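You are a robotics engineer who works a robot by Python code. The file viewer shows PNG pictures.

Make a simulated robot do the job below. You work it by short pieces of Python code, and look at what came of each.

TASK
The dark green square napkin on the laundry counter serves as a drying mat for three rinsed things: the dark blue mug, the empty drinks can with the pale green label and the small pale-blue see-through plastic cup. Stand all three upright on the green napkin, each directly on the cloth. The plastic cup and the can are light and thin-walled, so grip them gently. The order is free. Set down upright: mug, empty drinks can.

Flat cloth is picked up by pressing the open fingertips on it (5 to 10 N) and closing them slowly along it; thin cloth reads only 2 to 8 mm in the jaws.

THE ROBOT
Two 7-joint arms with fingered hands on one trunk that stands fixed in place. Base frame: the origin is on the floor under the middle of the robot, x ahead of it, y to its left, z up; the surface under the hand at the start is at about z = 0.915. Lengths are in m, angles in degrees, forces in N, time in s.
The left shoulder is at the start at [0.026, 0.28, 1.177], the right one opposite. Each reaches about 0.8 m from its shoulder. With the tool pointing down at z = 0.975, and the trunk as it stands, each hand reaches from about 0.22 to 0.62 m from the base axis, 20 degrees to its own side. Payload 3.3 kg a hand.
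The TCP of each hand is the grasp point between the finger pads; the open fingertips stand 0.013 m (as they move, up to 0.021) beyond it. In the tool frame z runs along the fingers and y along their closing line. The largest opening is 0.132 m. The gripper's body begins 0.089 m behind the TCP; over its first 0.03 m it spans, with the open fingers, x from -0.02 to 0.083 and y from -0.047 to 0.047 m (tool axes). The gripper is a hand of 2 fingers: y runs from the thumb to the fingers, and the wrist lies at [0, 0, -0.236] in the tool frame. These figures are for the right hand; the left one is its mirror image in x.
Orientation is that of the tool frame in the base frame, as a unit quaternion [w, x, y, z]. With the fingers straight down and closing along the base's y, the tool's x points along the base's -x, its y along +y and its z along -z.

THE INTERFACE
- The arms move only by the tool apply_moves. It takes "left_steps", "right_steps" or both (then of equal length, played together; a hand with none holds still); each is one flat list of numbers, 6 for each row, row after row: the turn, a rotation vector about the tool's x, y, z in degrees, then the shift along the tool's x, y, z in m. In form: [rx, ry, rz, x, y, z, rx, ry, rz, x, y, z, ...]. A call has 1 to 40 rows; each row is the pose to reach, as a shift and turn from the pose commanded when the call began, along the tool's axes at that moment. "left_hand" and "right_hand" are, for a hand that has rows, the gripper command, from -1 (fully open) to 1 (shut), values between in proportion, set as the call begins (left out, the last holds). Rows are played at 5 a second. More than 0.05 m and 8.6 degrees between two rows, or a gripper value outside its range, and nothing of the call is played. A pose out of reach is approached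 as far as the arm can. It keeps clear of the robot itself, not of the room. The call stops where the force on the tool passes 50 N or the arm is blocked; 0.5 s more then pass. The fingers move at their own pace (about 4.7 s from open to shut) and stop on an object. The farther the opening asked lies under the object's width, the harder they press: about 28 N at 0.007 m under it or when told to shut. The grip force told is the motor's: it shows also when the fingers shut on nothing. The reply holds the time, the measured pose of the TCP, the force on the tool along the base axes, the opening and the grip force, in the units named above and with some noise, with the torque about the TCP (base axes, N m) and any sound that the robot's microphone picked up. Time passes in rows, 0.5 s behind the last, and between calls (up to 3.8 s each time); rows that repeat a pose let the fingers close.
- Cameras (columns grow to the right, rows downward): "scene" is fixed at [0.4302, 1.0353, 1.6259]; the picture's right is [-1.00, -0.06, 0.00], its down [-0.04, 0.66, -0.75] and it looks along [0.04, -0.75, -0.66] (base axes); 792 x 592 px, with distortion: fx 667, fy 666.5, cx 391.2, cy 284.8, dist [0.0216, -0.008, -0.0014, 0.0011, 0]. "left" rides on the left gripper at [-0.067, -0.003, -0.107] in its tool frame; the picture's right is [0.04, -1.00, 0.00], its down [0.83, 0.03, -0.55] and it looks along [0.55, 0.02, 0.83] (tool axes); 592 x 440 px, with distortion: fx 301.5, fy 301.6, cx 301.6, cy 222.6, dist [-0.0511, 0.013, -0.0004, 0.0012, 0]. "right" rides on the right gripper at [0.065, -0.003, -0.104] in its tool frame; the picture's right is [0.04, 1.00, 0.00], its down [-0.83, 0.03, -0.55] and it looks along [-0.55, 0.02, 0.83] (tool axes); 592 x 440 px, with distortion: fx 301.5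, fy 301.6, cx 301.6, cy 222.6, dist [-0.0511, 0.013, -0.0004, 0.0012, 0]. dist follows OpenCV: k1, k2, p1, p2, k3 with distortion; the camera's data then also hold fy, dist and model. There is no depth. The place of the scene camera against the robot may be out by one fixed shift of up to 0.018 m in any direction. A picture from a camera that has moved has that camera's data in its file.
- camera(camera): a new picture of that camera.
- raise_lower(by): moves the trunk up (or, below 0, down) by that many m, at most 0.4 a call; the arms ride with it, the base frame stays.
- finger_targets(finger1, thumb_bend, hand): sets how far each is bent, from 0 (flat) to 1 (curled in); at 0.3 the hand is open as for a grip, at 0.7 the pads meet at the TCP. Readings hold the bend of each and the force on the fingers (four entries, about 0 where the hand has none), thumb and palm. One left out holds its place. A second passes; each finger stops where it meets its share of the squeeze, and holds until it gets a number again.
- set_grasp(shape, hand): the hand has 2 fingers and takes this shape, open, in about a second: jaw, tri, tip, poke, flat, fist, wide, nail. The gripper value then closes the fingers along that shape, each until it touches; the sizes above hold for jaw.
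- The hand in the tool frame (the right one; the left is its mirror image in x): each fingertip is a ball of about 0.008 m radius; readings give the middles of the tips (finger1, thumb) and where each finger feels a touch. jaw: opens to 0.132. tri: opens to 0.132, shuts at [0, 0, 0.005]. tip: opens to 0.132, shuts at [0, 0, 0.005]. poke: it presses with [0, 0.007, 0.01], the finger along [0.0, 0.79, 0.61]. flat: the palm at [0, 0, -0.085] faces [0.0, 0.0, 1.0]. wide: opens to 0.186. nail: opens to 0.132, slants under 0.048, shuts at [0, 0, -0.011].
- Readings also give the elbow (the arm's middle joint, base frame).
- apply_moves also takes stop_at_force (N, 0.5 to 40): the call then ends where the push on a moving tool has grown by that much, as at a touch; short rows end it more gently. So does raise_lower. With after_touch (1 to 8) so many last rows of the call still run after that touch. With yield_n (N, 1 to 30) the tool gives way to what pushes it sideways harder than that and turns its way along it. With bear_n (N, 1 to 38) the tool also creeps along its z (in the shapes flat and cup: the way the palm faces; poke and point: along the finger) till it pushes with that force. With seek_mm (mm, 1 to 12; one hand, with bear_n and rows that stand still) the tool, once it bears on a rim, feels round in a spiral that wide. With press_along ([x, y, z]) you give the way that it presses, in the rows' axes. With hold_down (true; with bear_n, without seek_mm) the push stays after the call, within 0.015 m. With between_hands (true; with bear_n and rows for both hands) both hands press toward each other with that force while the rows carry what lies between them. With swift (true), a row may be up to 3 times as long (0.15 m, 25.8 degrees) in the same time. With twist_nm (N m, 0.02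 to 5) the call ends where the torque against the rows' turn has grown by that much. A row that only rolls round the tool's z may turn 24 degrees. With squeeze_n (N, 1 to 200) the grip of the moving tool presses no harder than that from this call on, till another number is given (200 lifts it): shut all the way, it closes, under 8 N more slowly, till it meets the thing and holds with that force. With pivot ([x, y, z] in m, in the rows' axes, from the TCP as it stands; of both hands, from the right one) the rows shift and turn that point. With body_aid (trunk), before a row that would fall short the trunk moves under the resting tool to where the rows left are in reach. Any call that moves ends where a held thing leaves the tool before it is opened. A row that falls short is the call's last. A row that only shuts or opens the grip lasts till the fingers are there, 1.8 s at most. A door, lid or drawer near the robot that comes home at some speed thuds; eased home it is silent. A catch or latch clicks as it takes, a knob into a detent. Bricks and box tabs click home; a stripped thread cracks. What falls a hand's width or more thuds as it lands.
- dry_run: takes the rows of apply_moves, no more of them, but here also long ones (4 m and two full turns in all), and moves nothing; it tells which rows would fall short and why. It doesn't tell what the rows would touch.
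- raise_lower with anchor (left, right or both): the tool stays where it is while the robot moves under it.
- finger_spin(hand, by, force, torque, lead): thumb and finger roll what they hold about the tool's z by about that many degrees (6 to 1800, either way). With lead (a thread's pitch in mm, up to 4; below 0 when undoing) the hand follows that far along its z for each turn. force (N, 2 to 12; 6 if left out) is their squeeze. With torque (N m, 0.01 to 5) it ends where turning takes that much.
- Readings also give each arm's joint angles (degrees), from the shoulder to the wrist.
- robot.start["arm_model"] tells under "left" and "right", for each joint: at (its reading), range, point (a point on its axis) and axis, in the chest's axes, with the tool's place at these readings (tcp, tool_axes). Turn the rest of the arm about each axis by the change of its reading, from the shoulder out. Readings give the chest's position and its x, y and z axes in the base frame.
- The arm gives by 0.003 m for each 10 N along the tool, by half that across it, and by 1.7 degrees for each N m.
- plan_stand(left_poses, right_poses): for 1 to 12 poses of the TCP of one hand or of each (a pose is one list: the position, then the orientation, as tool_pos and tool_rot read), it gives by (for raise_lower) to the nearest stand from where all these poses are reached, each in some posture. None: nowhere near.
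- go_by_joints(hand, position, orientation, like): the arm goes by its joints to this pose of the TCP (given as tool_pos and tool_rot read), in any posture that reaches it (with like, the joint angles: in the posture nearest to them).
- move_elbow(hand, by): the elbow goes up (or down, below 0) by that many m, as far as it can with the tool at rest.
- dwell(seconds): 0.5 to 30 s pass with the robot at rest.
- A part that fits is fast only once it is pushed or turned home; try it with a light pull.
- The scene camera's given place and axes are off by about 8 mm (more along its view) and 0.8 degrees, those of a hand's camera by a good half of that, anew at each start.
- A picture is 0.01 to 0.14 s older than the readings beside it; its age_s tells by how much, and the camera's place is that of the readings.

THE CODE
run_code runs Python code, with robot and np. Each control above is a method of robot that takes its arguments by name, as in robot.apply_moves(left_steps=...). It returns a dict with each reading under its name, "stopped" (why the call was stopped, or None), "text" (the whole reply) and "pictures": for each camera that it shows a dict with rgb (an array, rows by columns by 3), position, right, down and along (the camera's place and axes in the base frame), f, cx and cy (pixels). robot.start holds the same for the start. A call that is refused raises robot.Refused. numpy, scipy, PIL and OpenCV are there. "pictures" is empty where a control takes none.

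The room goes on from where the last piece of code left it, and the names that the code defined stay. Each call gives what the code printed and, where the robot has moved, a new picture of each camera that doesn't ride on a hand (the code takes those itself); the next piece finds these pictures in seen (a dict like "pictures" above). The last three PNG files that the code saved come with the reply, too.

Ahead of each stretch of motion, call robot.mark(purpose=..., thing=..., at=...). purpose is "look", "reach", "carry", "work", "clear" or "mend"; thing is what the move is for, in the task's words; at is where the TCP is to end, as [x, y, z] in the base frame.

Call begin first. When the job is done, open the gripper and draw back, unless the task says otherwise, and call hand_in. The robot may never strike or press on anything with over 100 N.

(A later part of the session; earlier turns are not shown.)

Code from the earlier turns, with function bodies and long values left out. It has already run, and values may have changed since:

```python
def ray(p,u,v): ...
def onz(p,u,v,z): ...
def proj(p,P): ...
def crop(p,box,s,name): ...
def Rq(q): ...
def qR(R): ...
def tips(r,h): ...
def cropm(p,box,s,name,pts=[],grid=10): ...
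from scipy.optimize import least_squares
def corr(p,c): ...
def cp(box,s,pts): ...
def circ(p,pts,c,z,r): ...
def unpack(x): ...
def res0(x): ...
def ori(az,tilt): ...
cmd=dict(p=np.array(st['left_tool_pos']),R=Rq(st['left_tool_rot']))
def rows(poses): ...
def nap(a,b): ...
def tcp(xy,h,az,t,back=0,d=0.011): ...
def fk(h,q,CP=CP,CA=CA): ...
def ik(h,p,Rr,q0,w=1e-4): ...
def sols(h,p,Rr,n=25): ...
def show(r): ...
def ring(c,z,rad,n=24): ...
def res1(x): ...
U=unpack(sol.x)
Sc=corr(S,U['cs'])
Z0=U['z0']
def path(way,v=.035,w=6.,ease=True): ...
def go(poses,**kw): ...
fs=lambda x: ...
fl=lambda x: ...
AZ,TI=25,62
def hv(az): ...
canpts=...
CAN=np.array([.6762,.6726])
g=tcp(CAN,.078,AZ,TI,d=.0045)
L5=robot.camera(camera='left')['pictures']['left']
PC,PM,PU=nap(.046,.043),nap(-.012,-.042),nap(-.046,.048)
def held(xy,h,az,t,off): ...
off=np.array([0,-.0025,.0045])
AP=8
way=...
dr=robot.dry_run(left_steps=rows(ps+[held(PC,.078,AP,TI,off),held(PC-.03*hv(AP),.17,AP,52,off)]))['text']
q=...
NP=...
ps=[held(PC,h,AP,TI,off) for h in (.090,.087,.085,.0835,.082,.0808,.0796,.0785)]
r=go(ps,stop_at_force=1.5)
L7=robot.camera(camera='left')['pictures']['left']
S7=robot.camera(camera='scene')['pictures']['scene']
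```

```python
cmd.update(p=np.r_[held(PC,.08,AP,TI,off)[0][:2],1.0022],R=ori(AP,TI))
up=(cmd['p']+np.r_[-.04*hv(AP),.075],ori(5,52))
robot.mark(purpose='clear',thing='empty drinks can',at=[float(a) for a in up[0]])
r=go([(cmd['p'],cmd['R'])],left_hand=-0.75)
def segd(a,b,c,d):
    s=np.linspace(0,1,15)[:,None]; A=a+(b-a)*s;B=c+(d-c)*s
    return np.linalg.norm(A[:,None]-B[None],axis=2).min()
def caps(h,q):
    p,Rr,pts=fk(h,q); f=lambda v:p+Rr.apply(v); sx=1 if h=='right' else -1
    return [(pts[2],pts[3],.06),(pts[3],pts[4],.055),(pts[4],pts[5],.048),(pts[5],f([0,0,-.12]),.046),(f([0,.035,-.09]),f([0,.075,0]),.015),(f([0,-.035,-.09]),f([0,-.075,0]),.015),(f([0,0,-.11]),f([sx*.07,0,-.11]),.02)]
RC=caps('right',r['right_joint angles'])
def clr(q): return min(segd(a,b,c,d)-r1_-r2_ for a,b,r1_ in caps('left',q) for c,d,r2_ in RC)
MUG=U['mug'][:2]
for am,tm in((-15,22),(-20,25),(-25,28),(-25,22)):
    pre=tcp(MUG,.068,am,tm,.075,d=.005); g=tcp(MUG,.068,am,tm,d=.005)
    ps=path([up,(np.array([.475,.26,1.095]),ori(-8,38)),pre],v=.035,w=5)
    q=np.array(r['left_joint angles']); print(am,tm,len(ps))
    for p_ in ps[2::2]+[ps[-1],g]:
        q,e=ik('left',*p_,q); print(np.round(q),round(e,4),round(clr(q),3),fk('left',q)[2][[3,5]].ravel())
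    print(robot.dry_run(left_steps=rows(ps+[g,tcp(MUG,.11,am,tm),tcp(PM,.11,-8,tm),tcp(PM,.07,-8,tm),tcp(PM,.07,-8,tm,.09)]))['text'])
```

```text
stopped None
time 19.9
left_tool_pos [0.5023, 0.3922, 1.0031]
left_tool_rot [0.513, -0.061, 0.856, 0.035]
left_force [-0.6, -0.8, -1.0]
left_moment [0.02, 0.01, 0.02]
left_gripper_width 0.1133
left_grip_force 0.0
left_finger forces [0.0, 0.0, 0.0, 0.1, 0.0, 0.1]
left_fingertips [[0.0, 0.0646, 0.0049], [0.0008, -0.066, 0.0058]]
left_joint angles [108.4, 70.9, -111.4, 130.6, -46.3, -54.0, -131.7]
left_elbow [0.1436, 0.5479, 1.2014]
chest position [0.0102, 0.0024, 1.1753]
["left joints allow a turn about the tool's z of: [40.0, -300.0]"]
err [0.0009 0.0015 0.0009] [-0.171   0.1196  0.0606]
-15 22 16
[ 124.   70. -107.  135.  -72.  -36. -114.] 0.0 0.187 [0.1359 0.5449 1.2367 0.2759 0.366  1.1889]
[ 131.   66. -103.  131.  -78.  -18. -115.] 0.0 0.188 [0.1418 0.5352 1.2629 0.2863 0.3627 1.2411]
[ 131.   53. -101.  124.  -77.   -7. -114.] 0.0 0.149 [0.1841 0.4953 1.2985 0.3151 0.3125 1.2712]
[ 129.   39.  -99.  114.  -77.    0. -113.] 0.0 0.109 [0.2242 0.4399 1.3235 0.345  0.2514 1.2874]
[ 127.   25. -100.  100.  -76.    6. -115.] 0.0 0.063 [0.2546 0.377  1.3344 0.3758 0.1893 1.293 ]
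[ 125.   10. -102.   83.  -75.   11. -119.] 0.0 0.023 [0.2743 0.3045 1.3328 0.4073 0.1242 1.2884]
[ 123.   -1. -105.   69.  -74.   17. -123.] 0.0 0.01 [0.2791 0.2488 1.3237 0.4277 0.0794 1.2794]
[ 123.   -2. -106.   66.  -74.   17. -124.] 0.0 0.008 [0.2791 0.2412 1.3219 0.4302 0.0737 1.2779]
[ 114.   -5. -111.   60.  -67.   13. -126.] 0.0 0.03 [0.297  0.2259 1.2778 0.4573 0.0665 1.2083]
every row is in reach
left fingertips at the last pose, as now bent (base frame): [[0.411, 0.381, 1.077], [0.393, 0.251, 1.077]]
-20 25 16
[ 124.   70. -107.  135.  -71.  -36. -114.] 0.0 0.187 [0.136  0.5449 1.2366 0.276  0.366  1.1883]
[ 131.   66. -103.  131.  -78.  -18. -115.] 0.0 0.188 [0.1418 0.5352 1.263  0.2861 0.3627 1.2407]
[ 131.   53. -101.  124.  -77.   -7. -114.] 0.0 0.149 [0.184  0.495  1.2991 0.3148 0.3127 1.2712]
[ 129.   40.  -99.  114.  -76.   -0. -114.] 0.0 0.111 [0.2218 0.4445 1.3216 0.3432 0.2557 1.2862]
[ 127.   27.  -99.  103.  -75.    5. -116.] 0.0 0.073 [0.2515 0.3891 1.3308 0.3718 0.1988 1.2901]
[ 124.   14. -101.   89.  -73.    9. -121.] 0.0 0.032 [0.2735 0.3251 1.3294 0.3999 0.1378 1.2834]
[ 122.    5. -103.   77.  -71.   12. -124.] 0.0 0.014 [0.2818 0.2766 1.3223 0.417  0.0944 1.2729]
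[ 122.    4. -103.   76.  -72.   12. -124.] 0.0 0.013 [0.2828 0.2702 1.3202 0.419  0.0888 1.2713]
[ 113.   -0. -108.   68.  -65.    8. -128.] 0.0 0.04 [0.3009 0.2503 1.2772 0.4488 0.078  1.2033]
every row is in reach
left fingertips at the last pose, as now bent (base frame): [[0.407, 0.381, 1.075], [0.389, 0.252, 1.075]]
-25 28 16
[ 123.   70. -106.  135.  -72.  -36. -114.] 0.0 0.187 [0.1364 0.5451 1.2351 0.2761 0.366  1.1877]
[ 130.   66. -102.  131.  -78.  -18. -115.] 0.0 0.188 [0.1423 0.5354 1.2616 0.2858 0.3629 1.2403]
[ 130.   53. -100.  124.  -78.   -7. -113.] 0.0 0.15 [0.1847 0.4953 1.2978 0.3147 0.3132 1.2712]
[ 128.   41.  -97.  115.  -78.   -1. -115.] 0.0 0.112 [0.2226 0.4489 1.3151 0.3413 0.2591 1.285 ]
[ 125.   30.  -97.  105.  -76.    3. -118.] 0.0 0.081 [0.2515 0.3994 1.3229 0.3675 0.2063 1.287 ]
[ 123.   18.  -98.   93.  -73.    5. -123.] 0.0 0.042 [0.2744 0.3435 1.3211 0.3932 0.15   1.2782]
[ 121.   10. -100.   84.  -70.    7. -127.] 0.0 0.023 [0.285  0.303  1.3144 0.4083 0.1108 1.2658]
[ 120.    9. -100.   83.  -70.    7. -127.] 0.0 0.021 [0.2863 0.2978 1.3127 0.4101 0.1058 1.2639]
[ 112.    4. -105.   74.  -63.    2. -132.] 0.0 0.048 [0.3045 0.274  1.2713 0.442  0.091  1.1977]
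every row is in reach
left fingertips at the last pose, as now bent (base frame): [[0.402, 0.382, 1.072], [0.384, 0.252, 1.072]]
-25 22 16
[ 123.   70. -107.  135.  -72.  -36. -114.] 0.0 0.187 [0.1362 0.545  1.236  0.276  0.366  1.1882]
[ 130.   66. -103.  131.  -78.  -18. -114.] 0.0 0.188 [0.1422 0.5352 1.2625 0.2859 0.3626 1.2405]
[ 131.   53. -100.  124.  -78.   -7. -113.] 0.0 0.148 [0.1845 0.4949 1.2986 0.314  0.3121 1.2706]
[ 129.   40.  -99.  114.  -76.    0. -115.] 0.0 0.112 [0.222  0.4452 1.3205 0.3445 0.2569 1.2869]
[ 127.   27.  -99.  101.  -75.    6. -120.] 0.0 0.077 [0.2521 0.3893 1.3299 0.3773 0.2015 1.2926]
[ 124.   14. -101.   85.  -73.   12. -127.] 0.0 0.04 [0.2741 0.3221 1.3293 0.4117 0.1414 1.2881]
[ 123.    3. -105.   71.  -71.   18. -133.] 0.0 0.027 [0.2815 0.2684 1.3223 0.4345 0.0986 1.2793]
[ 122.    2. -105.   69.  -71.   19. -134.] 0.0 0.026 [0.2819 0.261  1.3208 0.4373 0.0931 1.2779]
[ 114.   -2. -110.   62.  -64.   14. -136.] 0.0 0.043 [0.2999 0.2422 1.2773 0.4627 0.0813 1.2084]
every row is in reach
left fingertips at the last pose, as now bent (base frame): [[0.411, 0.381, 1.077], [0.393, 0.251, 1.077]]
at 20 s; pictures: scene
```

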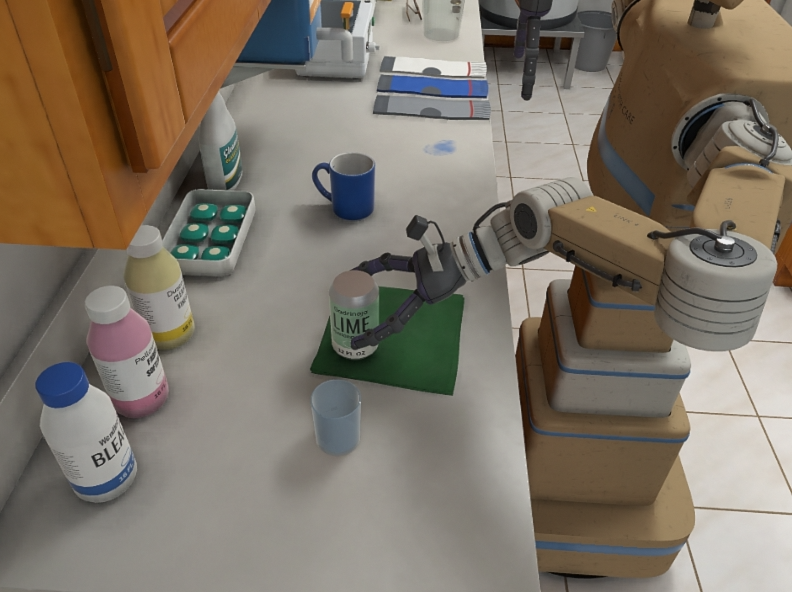

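```python
am,tm=-23,20
g=tcp(MUG,.068,am,tm,d=.005); pre=(g[0]+np.r_[-.008*hv(am),.07],g[1])
ps=path([up,(np.array([.485,.26,1.095]),ori(-8,35)),pre],v=.035,w=5)
TP=np.array(r['left_fingertips']); q=np.array(r['left_joint angles'])
for p_,R_ in ps:
    t_=p_+R_.apply(TP); q,e=ik('left',p_,R_,q)
    print(p_,np.hypot(np.maximum(np.linalg.norm(t_[:,:2]-PC,axis=1)-.033,0),np.maximum(t_[:,2]-1.041,0))-.009,round(clr(q),3))
dr=robot.dry_run(left_steps=rows(ps+[g]))['text'];print(dr)
if 'every row' in dr:
    robot.mark(purpose='reach',thing='dark blue mug',at=[float(a) for a in g[0]])
    r=go(ps)
    def mugpts(xy,dz=0):
        m=U['mug']; return np.vstack([ring(xy,Z0+dz+m[2],m[3]),ring(xy,Z0+dz+.002,m[4])])
    L8=robot.camera(camera='left')['pictures']['left']
    cropm(L8,(0,0,592,440),2,'a.png',proj(corr(L8,U['cl']),np.vstack([mugpts(MUG),tips(r,'left')])),grid=50)
```

```text
[0.4976 0.3906 1.0085] [0.0257 0.0211] 0.194
[0.4866 0.3902 1.0274] [0.0281 0.0216] 0.189
[0.471  0.3886 1.0557] [0.0345 0.0286] 0.187
[0.4619 0.3855 1.0763] [0.0452 0.0445] 0.191
[0.4632 0.3746 1.0832] [0.0421 0.057 ] 0.19
[0.4676 0.3497 1.0886] [0.0364 0.0795] 0.179
[0.4738 0.3167 1.0924] [0.0388 0.1093] 0.162
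[0.4806 0.2819 1.0946] [0.0422 0.1413] 0.145
[0.4868 0.2511 1.0949] [0.0559 0.1697] 0.131
[0.4932 0.2215 1.0937] [0.0773 0.1971] 0.117
[0.4999 0.1913 1.091 ] [0.1033 0.2251] 0.097
[0.5072 0.1605 1.0867] [0.1322 0.2538] 0.078
[0.5148 0.1289 1.0809] [0.1631 0.2834] 0.062
[0.5229 0.0966 1.0735] [0.1956 0.3138] 0.05
[0.5299 0.0692 1.0661] [0.2238 0.3399] 0.039
[0.5343 0.0525 1.061 ] [0.2412 0.3559] 0.028
[0.5358 0.0469 1.0593] [0.2471 0.3614] 0.023
every row is in reach
left fingertips at the last pose, as now bent (base frame): [[0.57, 0.103, 0.986], [0.519, -0.018, 0.986]]
stopped None
time 24.3
left_tool_pos [0.5344, 0.046, 1.0609]
left_tool_rot [0.171, 0.194, 0.965, -0.037]
left_force [0.5, 0.1, 0.4]
left_moment [0.0, 0.0, 0.04]
left_gripper_width 0.1133
left_grip_force 0.0
left_finger forces [0.0, 0.0, 0.0, 0.1, 0.0, 0.0]
left_fingertips [[0.0, 0.0646, 0.0049], [0.0008, -0.066, 0.0058]]
left_joint angles [124.9, -6.2, -115.1, 56.7, -67.2, 29.8, -134.5]
left_elbow [0.2717, 0.2196, 1.3233]
chest position [0.0102, 0.0003, 1.1755]
["left joints allow a turn about the tool's z of: [60.0, -320.0]"]
err [-0.0014 -0.0009  0.0016] [-0.3279 -0.0306  0.2148]
at 24 s; pictures: scene, a.png
```

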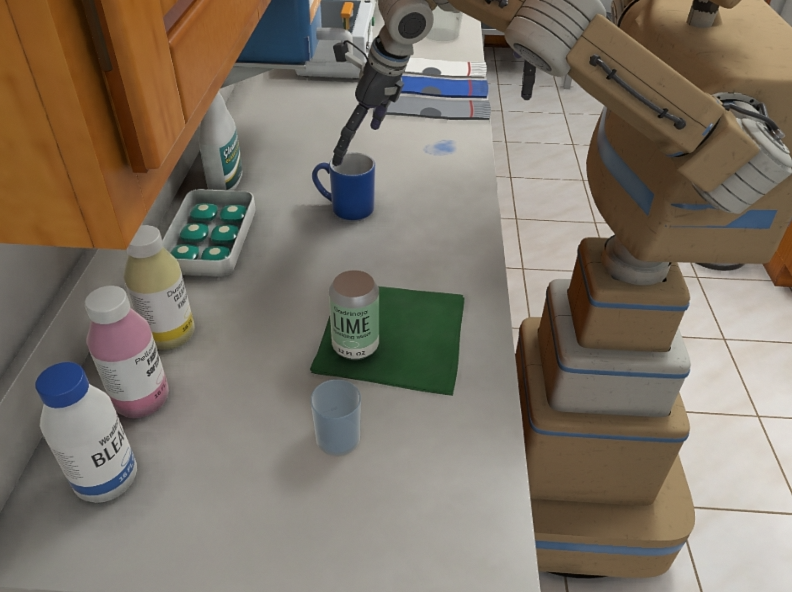

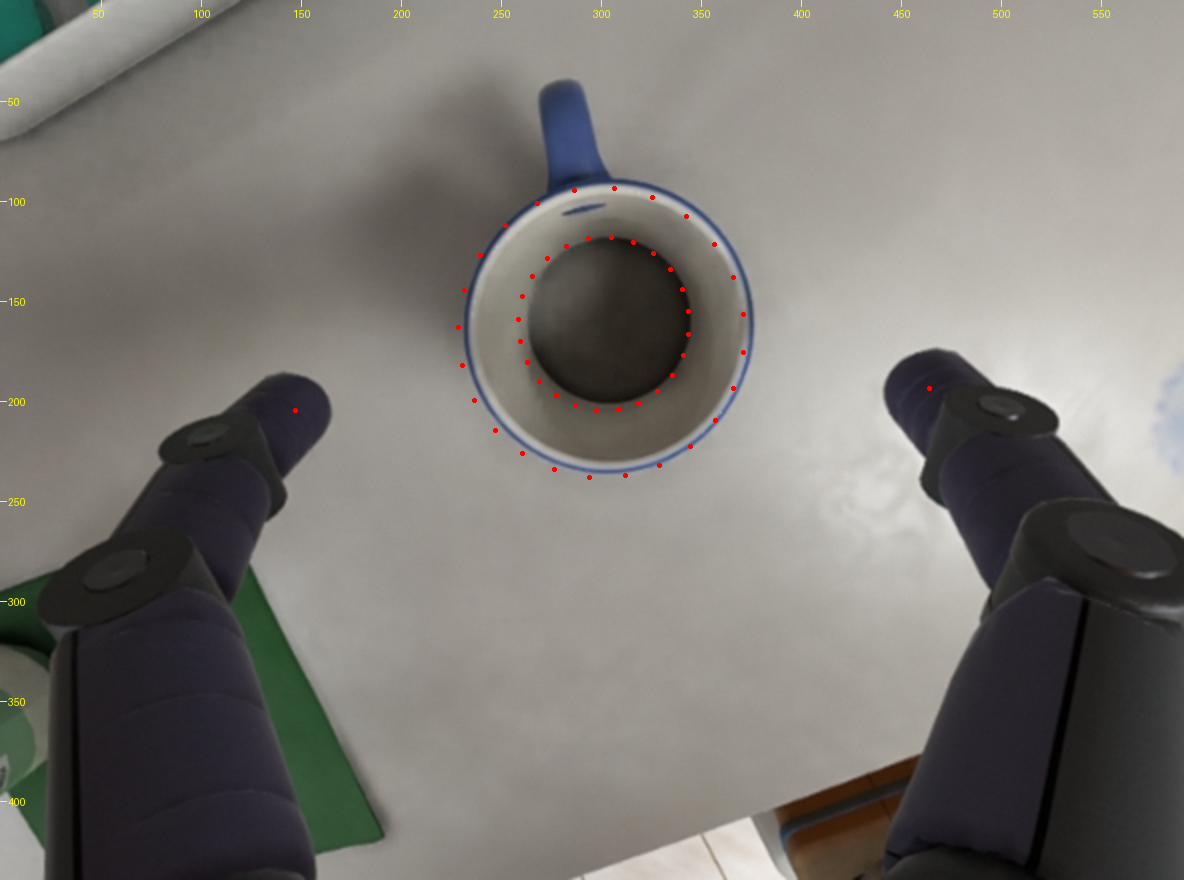

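```python
l8=corr(L8,U['cl']); m=U['mug']
rim=cp((0,0),2,[(464,328),(610,178),(755,325),(608,474)])
s=least_squares(lambda x:circ(l8,rim,x[:2],Z0+m[2],x[2]),[.545,.043,.039]); print(s.x)
MUG=s.x[:2]*.7+U['mug'][:2]*.3
g=tcp(MUG+.0015*hv(am),.069,am,tm,d=.005)
robot.mark(purpose='reach',thing='dark blue mug',at=[float(a) for a in g[0]])
r=go(path([g],v=.02))
L9=robot.camera(camera='left')['pictures']['left']
cropm(L9,(0,0,592,440),2,'a.png',proj(corr(L9,U['cl']),np.vstack([mugpts(MUG),tips(r,'left')])),grid=50)
print(tips(r,'left').mean(0),MUG)
```

```text
[0.5454 0.0404 0.0396]
stopped None
time 26.1
left_tool_pos [0.546, 0.0412, 0.9903]
left_tool_rot [0.171, 0.194, 0.965, -0.036]
left_force [0.1, 0.2, 0.7]
left_moment [0.0, -0.03, 0.0]
left_gripper_width 0.1133
left_grip_force 0.0
left_finger forces [0.0, 0.1, 0.1, 0.0, 0.0, 0.0]
left_fingertips [[0.0, 0.0646, 0.0049], [0.0008, -0.066, 0.0058]]
left_joint angles [116.5, -6.0, -116.3, 58.9, -61.8, 21.7, -131.9]
left_elbow [0.2918, 0.2245, 1.2846]
chest position [0.0103, 0.0002, 1.1755]
["left joints allow a turn about the tool's z of: [60.0, -320.0]"]
err [ 0.001  -0.0001  0.    ] [-0.2173 -0.0531  0.2343]
[0.5471 0.04   0.9851] [0.5452 0.0412]
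at 26 s; pictures: scene, a.png
```

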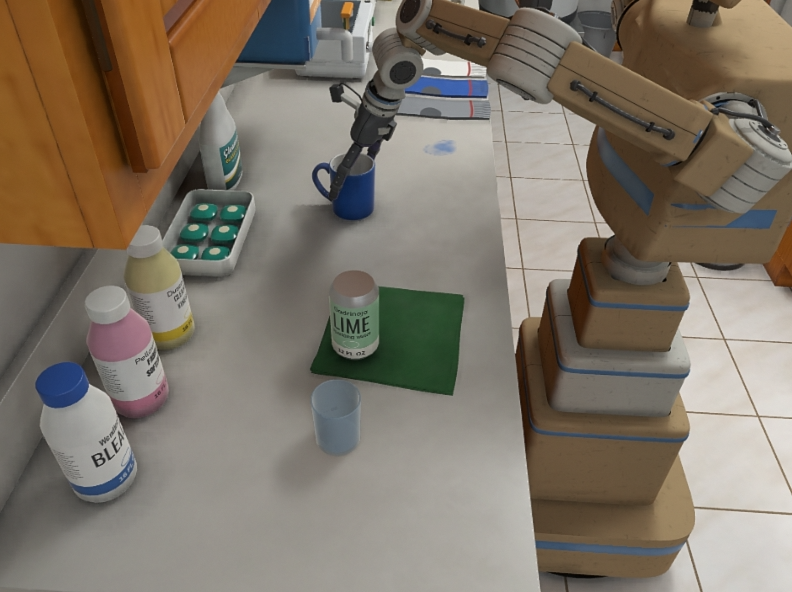

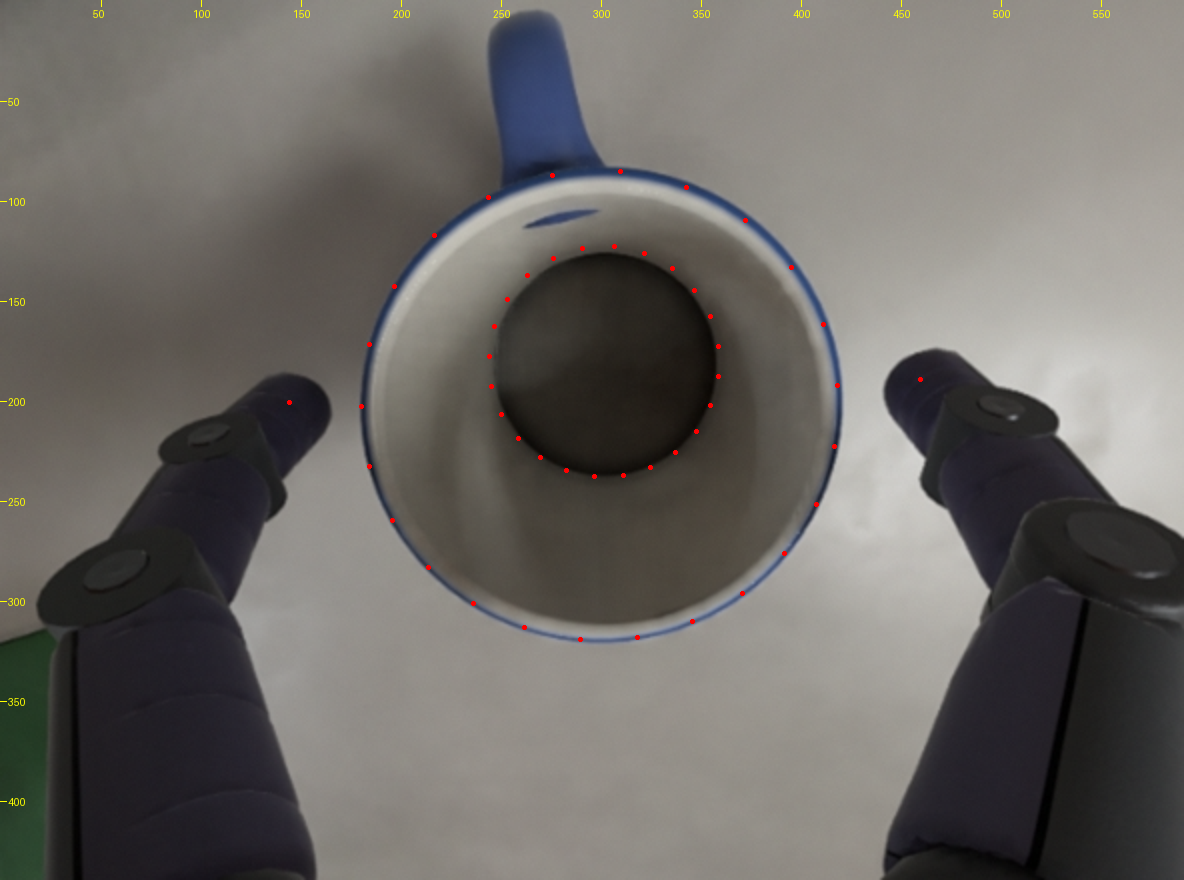

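```python
r=go([g],left_hand=1,squeeze_n=14)
print(r.get('left_touch'),r.get('left_mean force'))
L10=robot.camera(camera='left')['pictures']['left']
cropm(L10,(0,0,592,440),2,'a.png',proj(corr(L10,U['cl']),np.vstack([mugpts(MUG),tips(r,'left')])),grid=50)
```

```text
stopped None
time 28.6
left_tool_pos [0.5461, 0.0415, 0.9905]
left_tool_rot [0.171, 0.194, 0.965, -0.037]
left_force [-0.4, 0.2, -0.1]
left_moment [0.02, 0.04, 0.01]
left_gripper_width 0.072
left_grip_force 14.1
left_finger forces [12.9, 0.1, 0.0, 0.0, 12.7, 0.0]
left_fingertips [[0.0003, 0.0424, 0.0053], [0.0004, -0.046, 0.0046]]
left_joint angles [116.6, -5.9, -116.2, 58.9, -61.8, 21.7, -131.9]
left_elbow [0.2918, 0.2245, 1.2846]
chest position [0.0104, 0.0003, 1.1755]
["left joints allow a turn about the tool's z of: [60.0, -320.0]"]
err [0.0011 0.0002 0.0002] [-0.3279 -0.0306  0.2148]
[[-0.0014, 0.038, 0.0048], [0.0013, -0.0415, 0.0032]] [0.01, 0.22, 0.13]
at 29 s; pictures: scene, a.png
```

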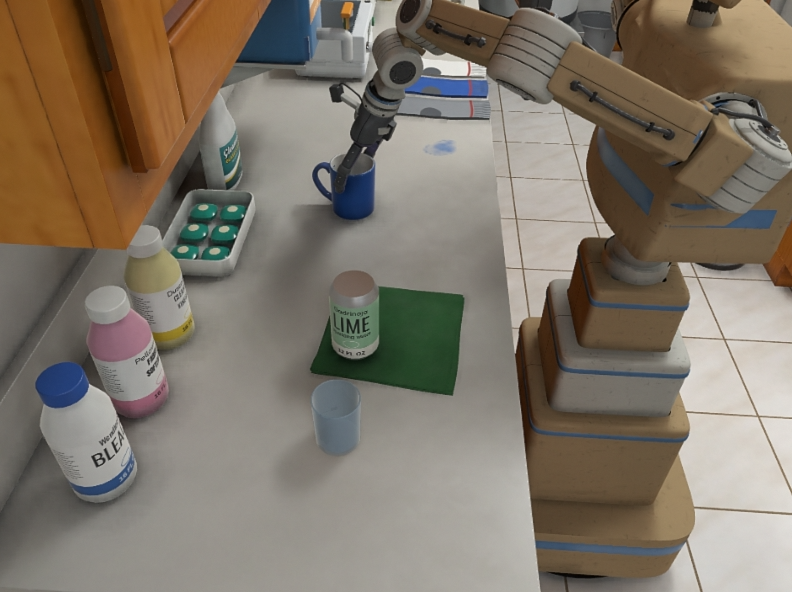

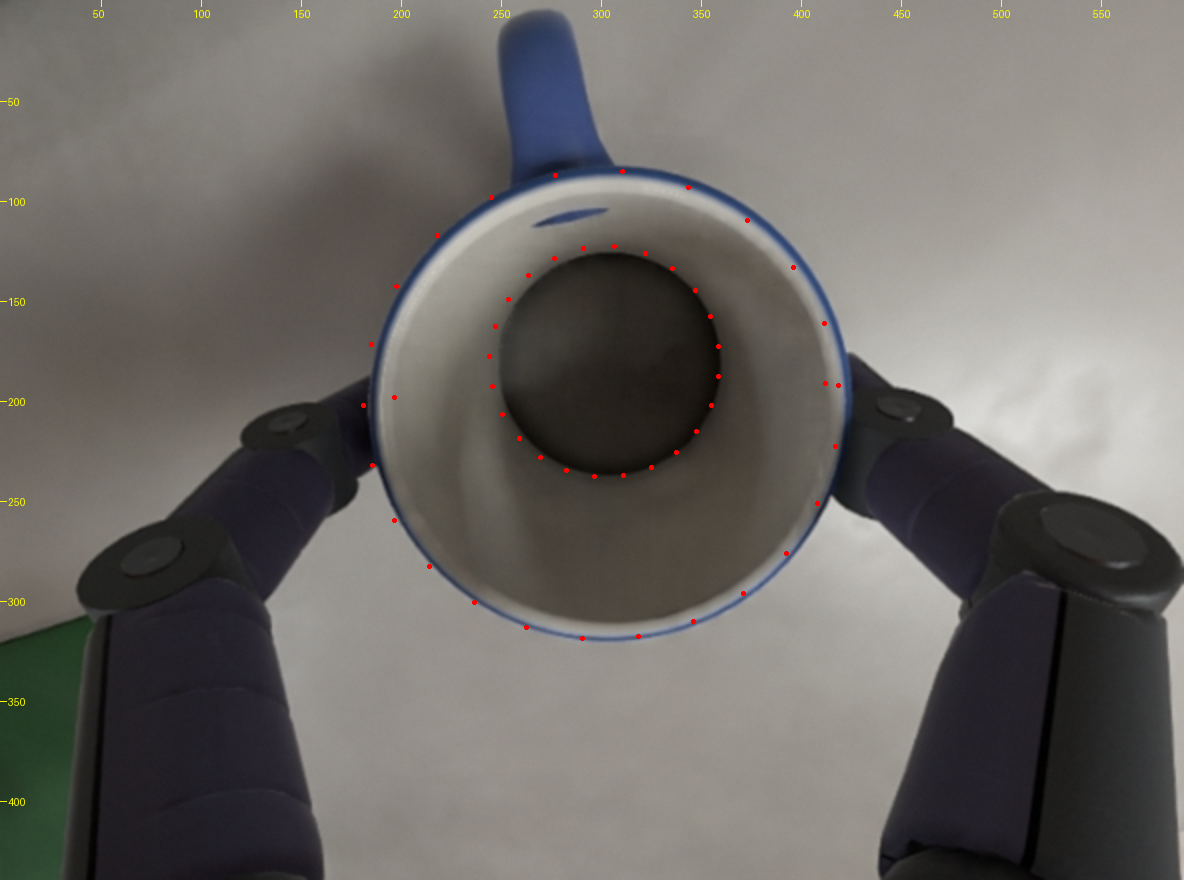

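```python
offm=np.array([.0014,-.0018,.0045]); AM_=-6
way=[held(MUG+[0,.006],.105,am,tm,offm),held([.515,.16],.125,-16,tm,offm),held(PM+[.004,-.03],.115,-7,tm,offm),held(PM,.085,AM_,tm,offm)]
ps=path(way,v=.028,w=4); q=np.array(r['left_joint angles']); o=[]
for p_ in ps:
    q,e=ik('left',*p_,q); o.append(round(clr(q),3))
print(o)
dr=robot.dry_run(left_steps=rows(ps))['text'];print(dr)
if 'every row' in dr and min(o)>.02:
    robot.mark(purpose='carry',thing='dark blue mug',at=[float(a) for a in held(PM,.074,AM_,tm,offm)[0]])
    r=go(ps)
    L11=robot.camera(camera='left')['pictures']['left']
    cropm(L11,(0,0,592,440),2,'a.png',proj(corr(L11,U['cl']),np.vstack([mugpts(PM,.016),canpts(PC,.005),NP])),grid=50)
    S11=robot.camera(camera='scene')['pictures']['scene']
    cropm(S11,(280,200,500,420),5,'b.png',proj(Sc,np.vstack([mugpts(PM,.016),NP])))
```

```text
[np.float64(0.032), np.float64(0.031), np.float64(0.03), np.float64(0.039), np.float64(0.053), np.float64(0.066), np.float64(0.077), np.float64(0.089), np.float64(0.099), np.float64(0.11), np.float64(0.122), np.float64(0.131), np.float64(0.143), np.float64(0.153), np.float64(0.158), np.float64(0.16)]
every row is in reach
left fingertips at the last pose, as now bent (base frame): [[0.444, 0.356, 1.003], [0.435, 0.267, 1.003]]
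stopped None
time 32.8
left_tool_pos [0.4387, 0.3125, 1.0052]
left_tool_rot [0.173, 0.052, 0.984, -0.008]
left_force [-0.3, 0.5, -3.3]
left_moment [0.02, 0.02, 0.03]
left_gripper_width 0.0715
left_grip_force 13.8
left_finger forces [13.4, 0.0, 0.0, 0.1, 13.5, 0.0]
left_fingertips [[0.0003, 0.0424, 0.0053], [0.0004, -0.046, 0.0046]]
left_joint angles [133.5, 45.9, -119.7, 115.1, -69.8, 8.6, -119.0]
left_elbow [0.204, 0.4685, 1.311]
chest position [0.0101, 0.0022, 1.1756]
["left joints allow a turn about the tool's z of: [50.0, -290.0]"]
err [ 0.001  -0.0007 -0.0011] [ 0.1347  0.0501 -0.0273]
at 33 s; pictures: scene, a.png, b.png
```

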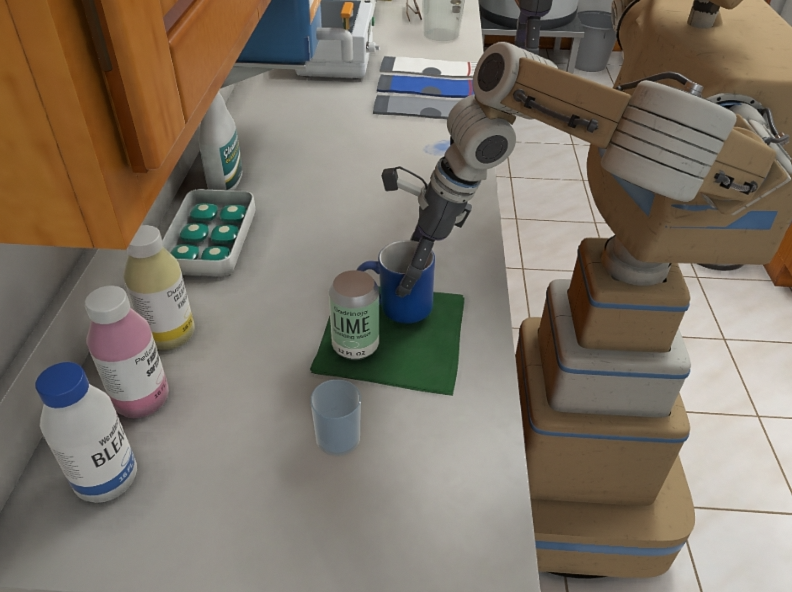

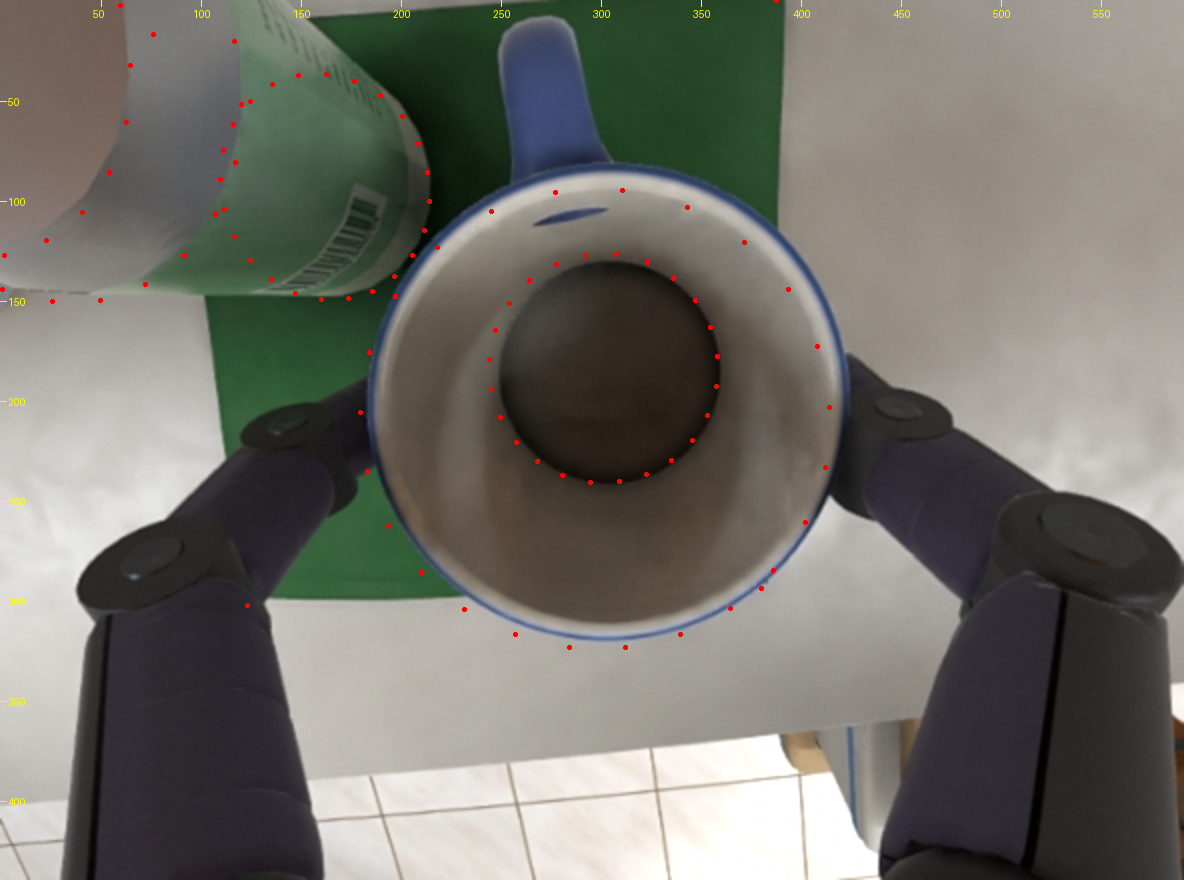

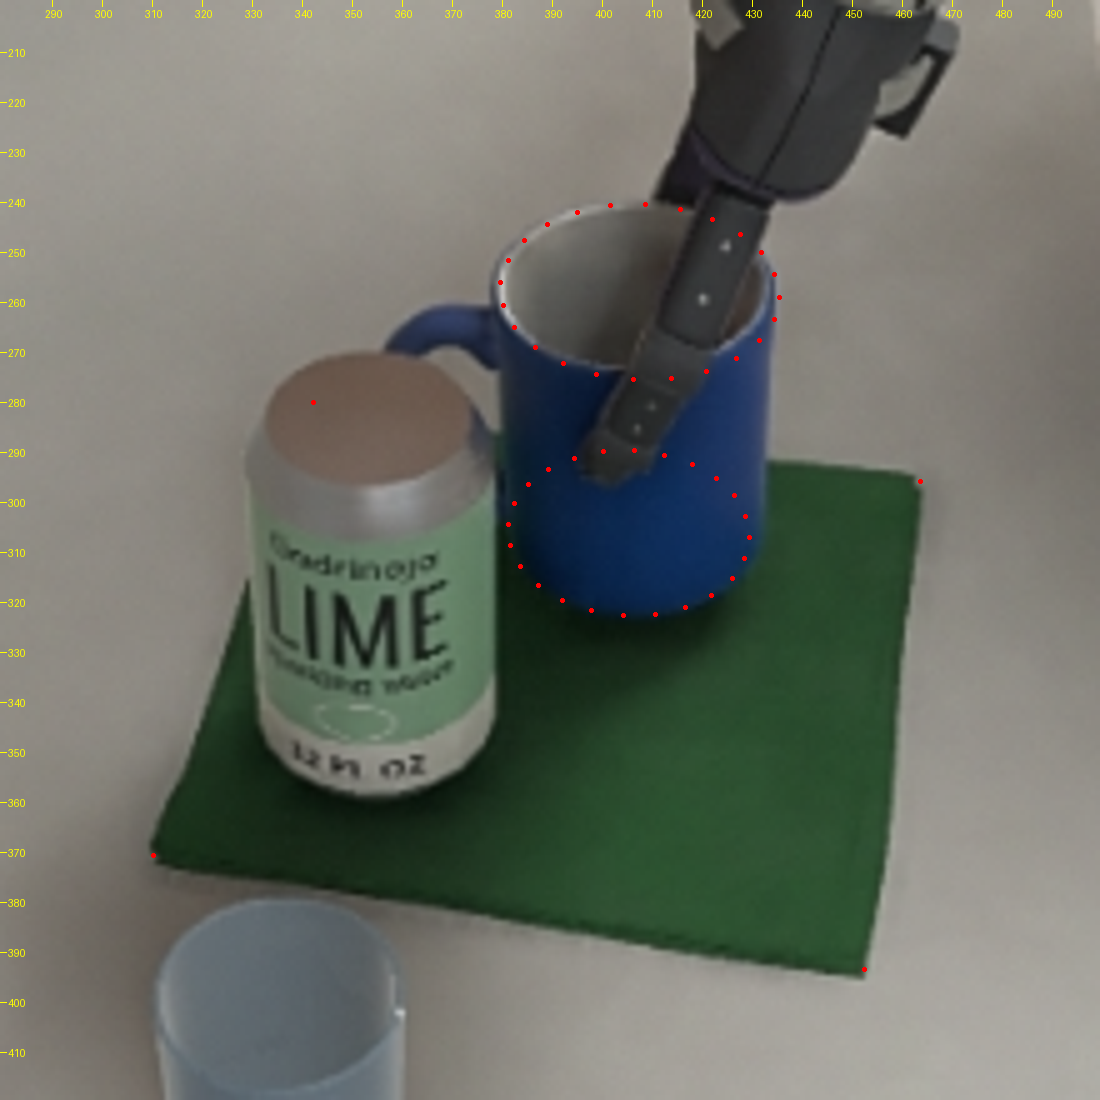

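```python
PM2=PM+[0,.001]
ps=[held(PM2,h,AM_,tm,offm) for h in (.082,.079,.077,.0755,.074,.0728,.0716,.0704,.069)]
r=go(ps,stop_at_force=4)
L12=robot.camera(camera='left')['pictures']['left']
cropm(L12,(0,0,592,440),2,'a.png',grid=50)
S12=robot.camera(camera='scene')['pictures']['scene']
cropm(S12,(280,200,500,420),5,'b.png',proj(Sc,np.vstack([mugpts(PM,.005),NP])))
```

```text
stopped stopped in row 7 (left hand): the force on the tool changed by as much as was asked; the commanded pose now lies on the row's line, as far along as the tool got
time 34.7
left_tool_pos [0.4379, 0.3143, 0.9979]
left_tool_rot [0.173, 0.052, 0.984, -0.009]
left_force [-1.2, 0.6, 0.0]
left_moment [0.01, 0.01, 0.03]
left_gripper_width 0.0716
left_grip_force 14.2
left_finger forces [14.1, 0.0, 0.0, 0.0, 13.8, 0.0]
left_fingertips [[0.0003, 0.0424, 0.0053], [-0.0002, -0.0453, 0.0048]]
left_joint angles [132.3, 46.7, -120.0, 115.8, -69.1, 7.0, -119.2]
left_elbow [0.2028, 0.4744, 1.3071]
chest position [0.0097, 0.0021, 1.1756]
["left joints allow a turn about the tool's z of: [50.0, -290.0]", "stopped in row 7 (left hand): the force on the tool changed by as much as was asked; the commanded pose now lies on the row's line, as far along as the tool got"]
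err [0.0002 0.0001 0.0076] [ 0.022   0.056  -0.0472]
at 35 s; pictures: scene, a.png, b.png
```

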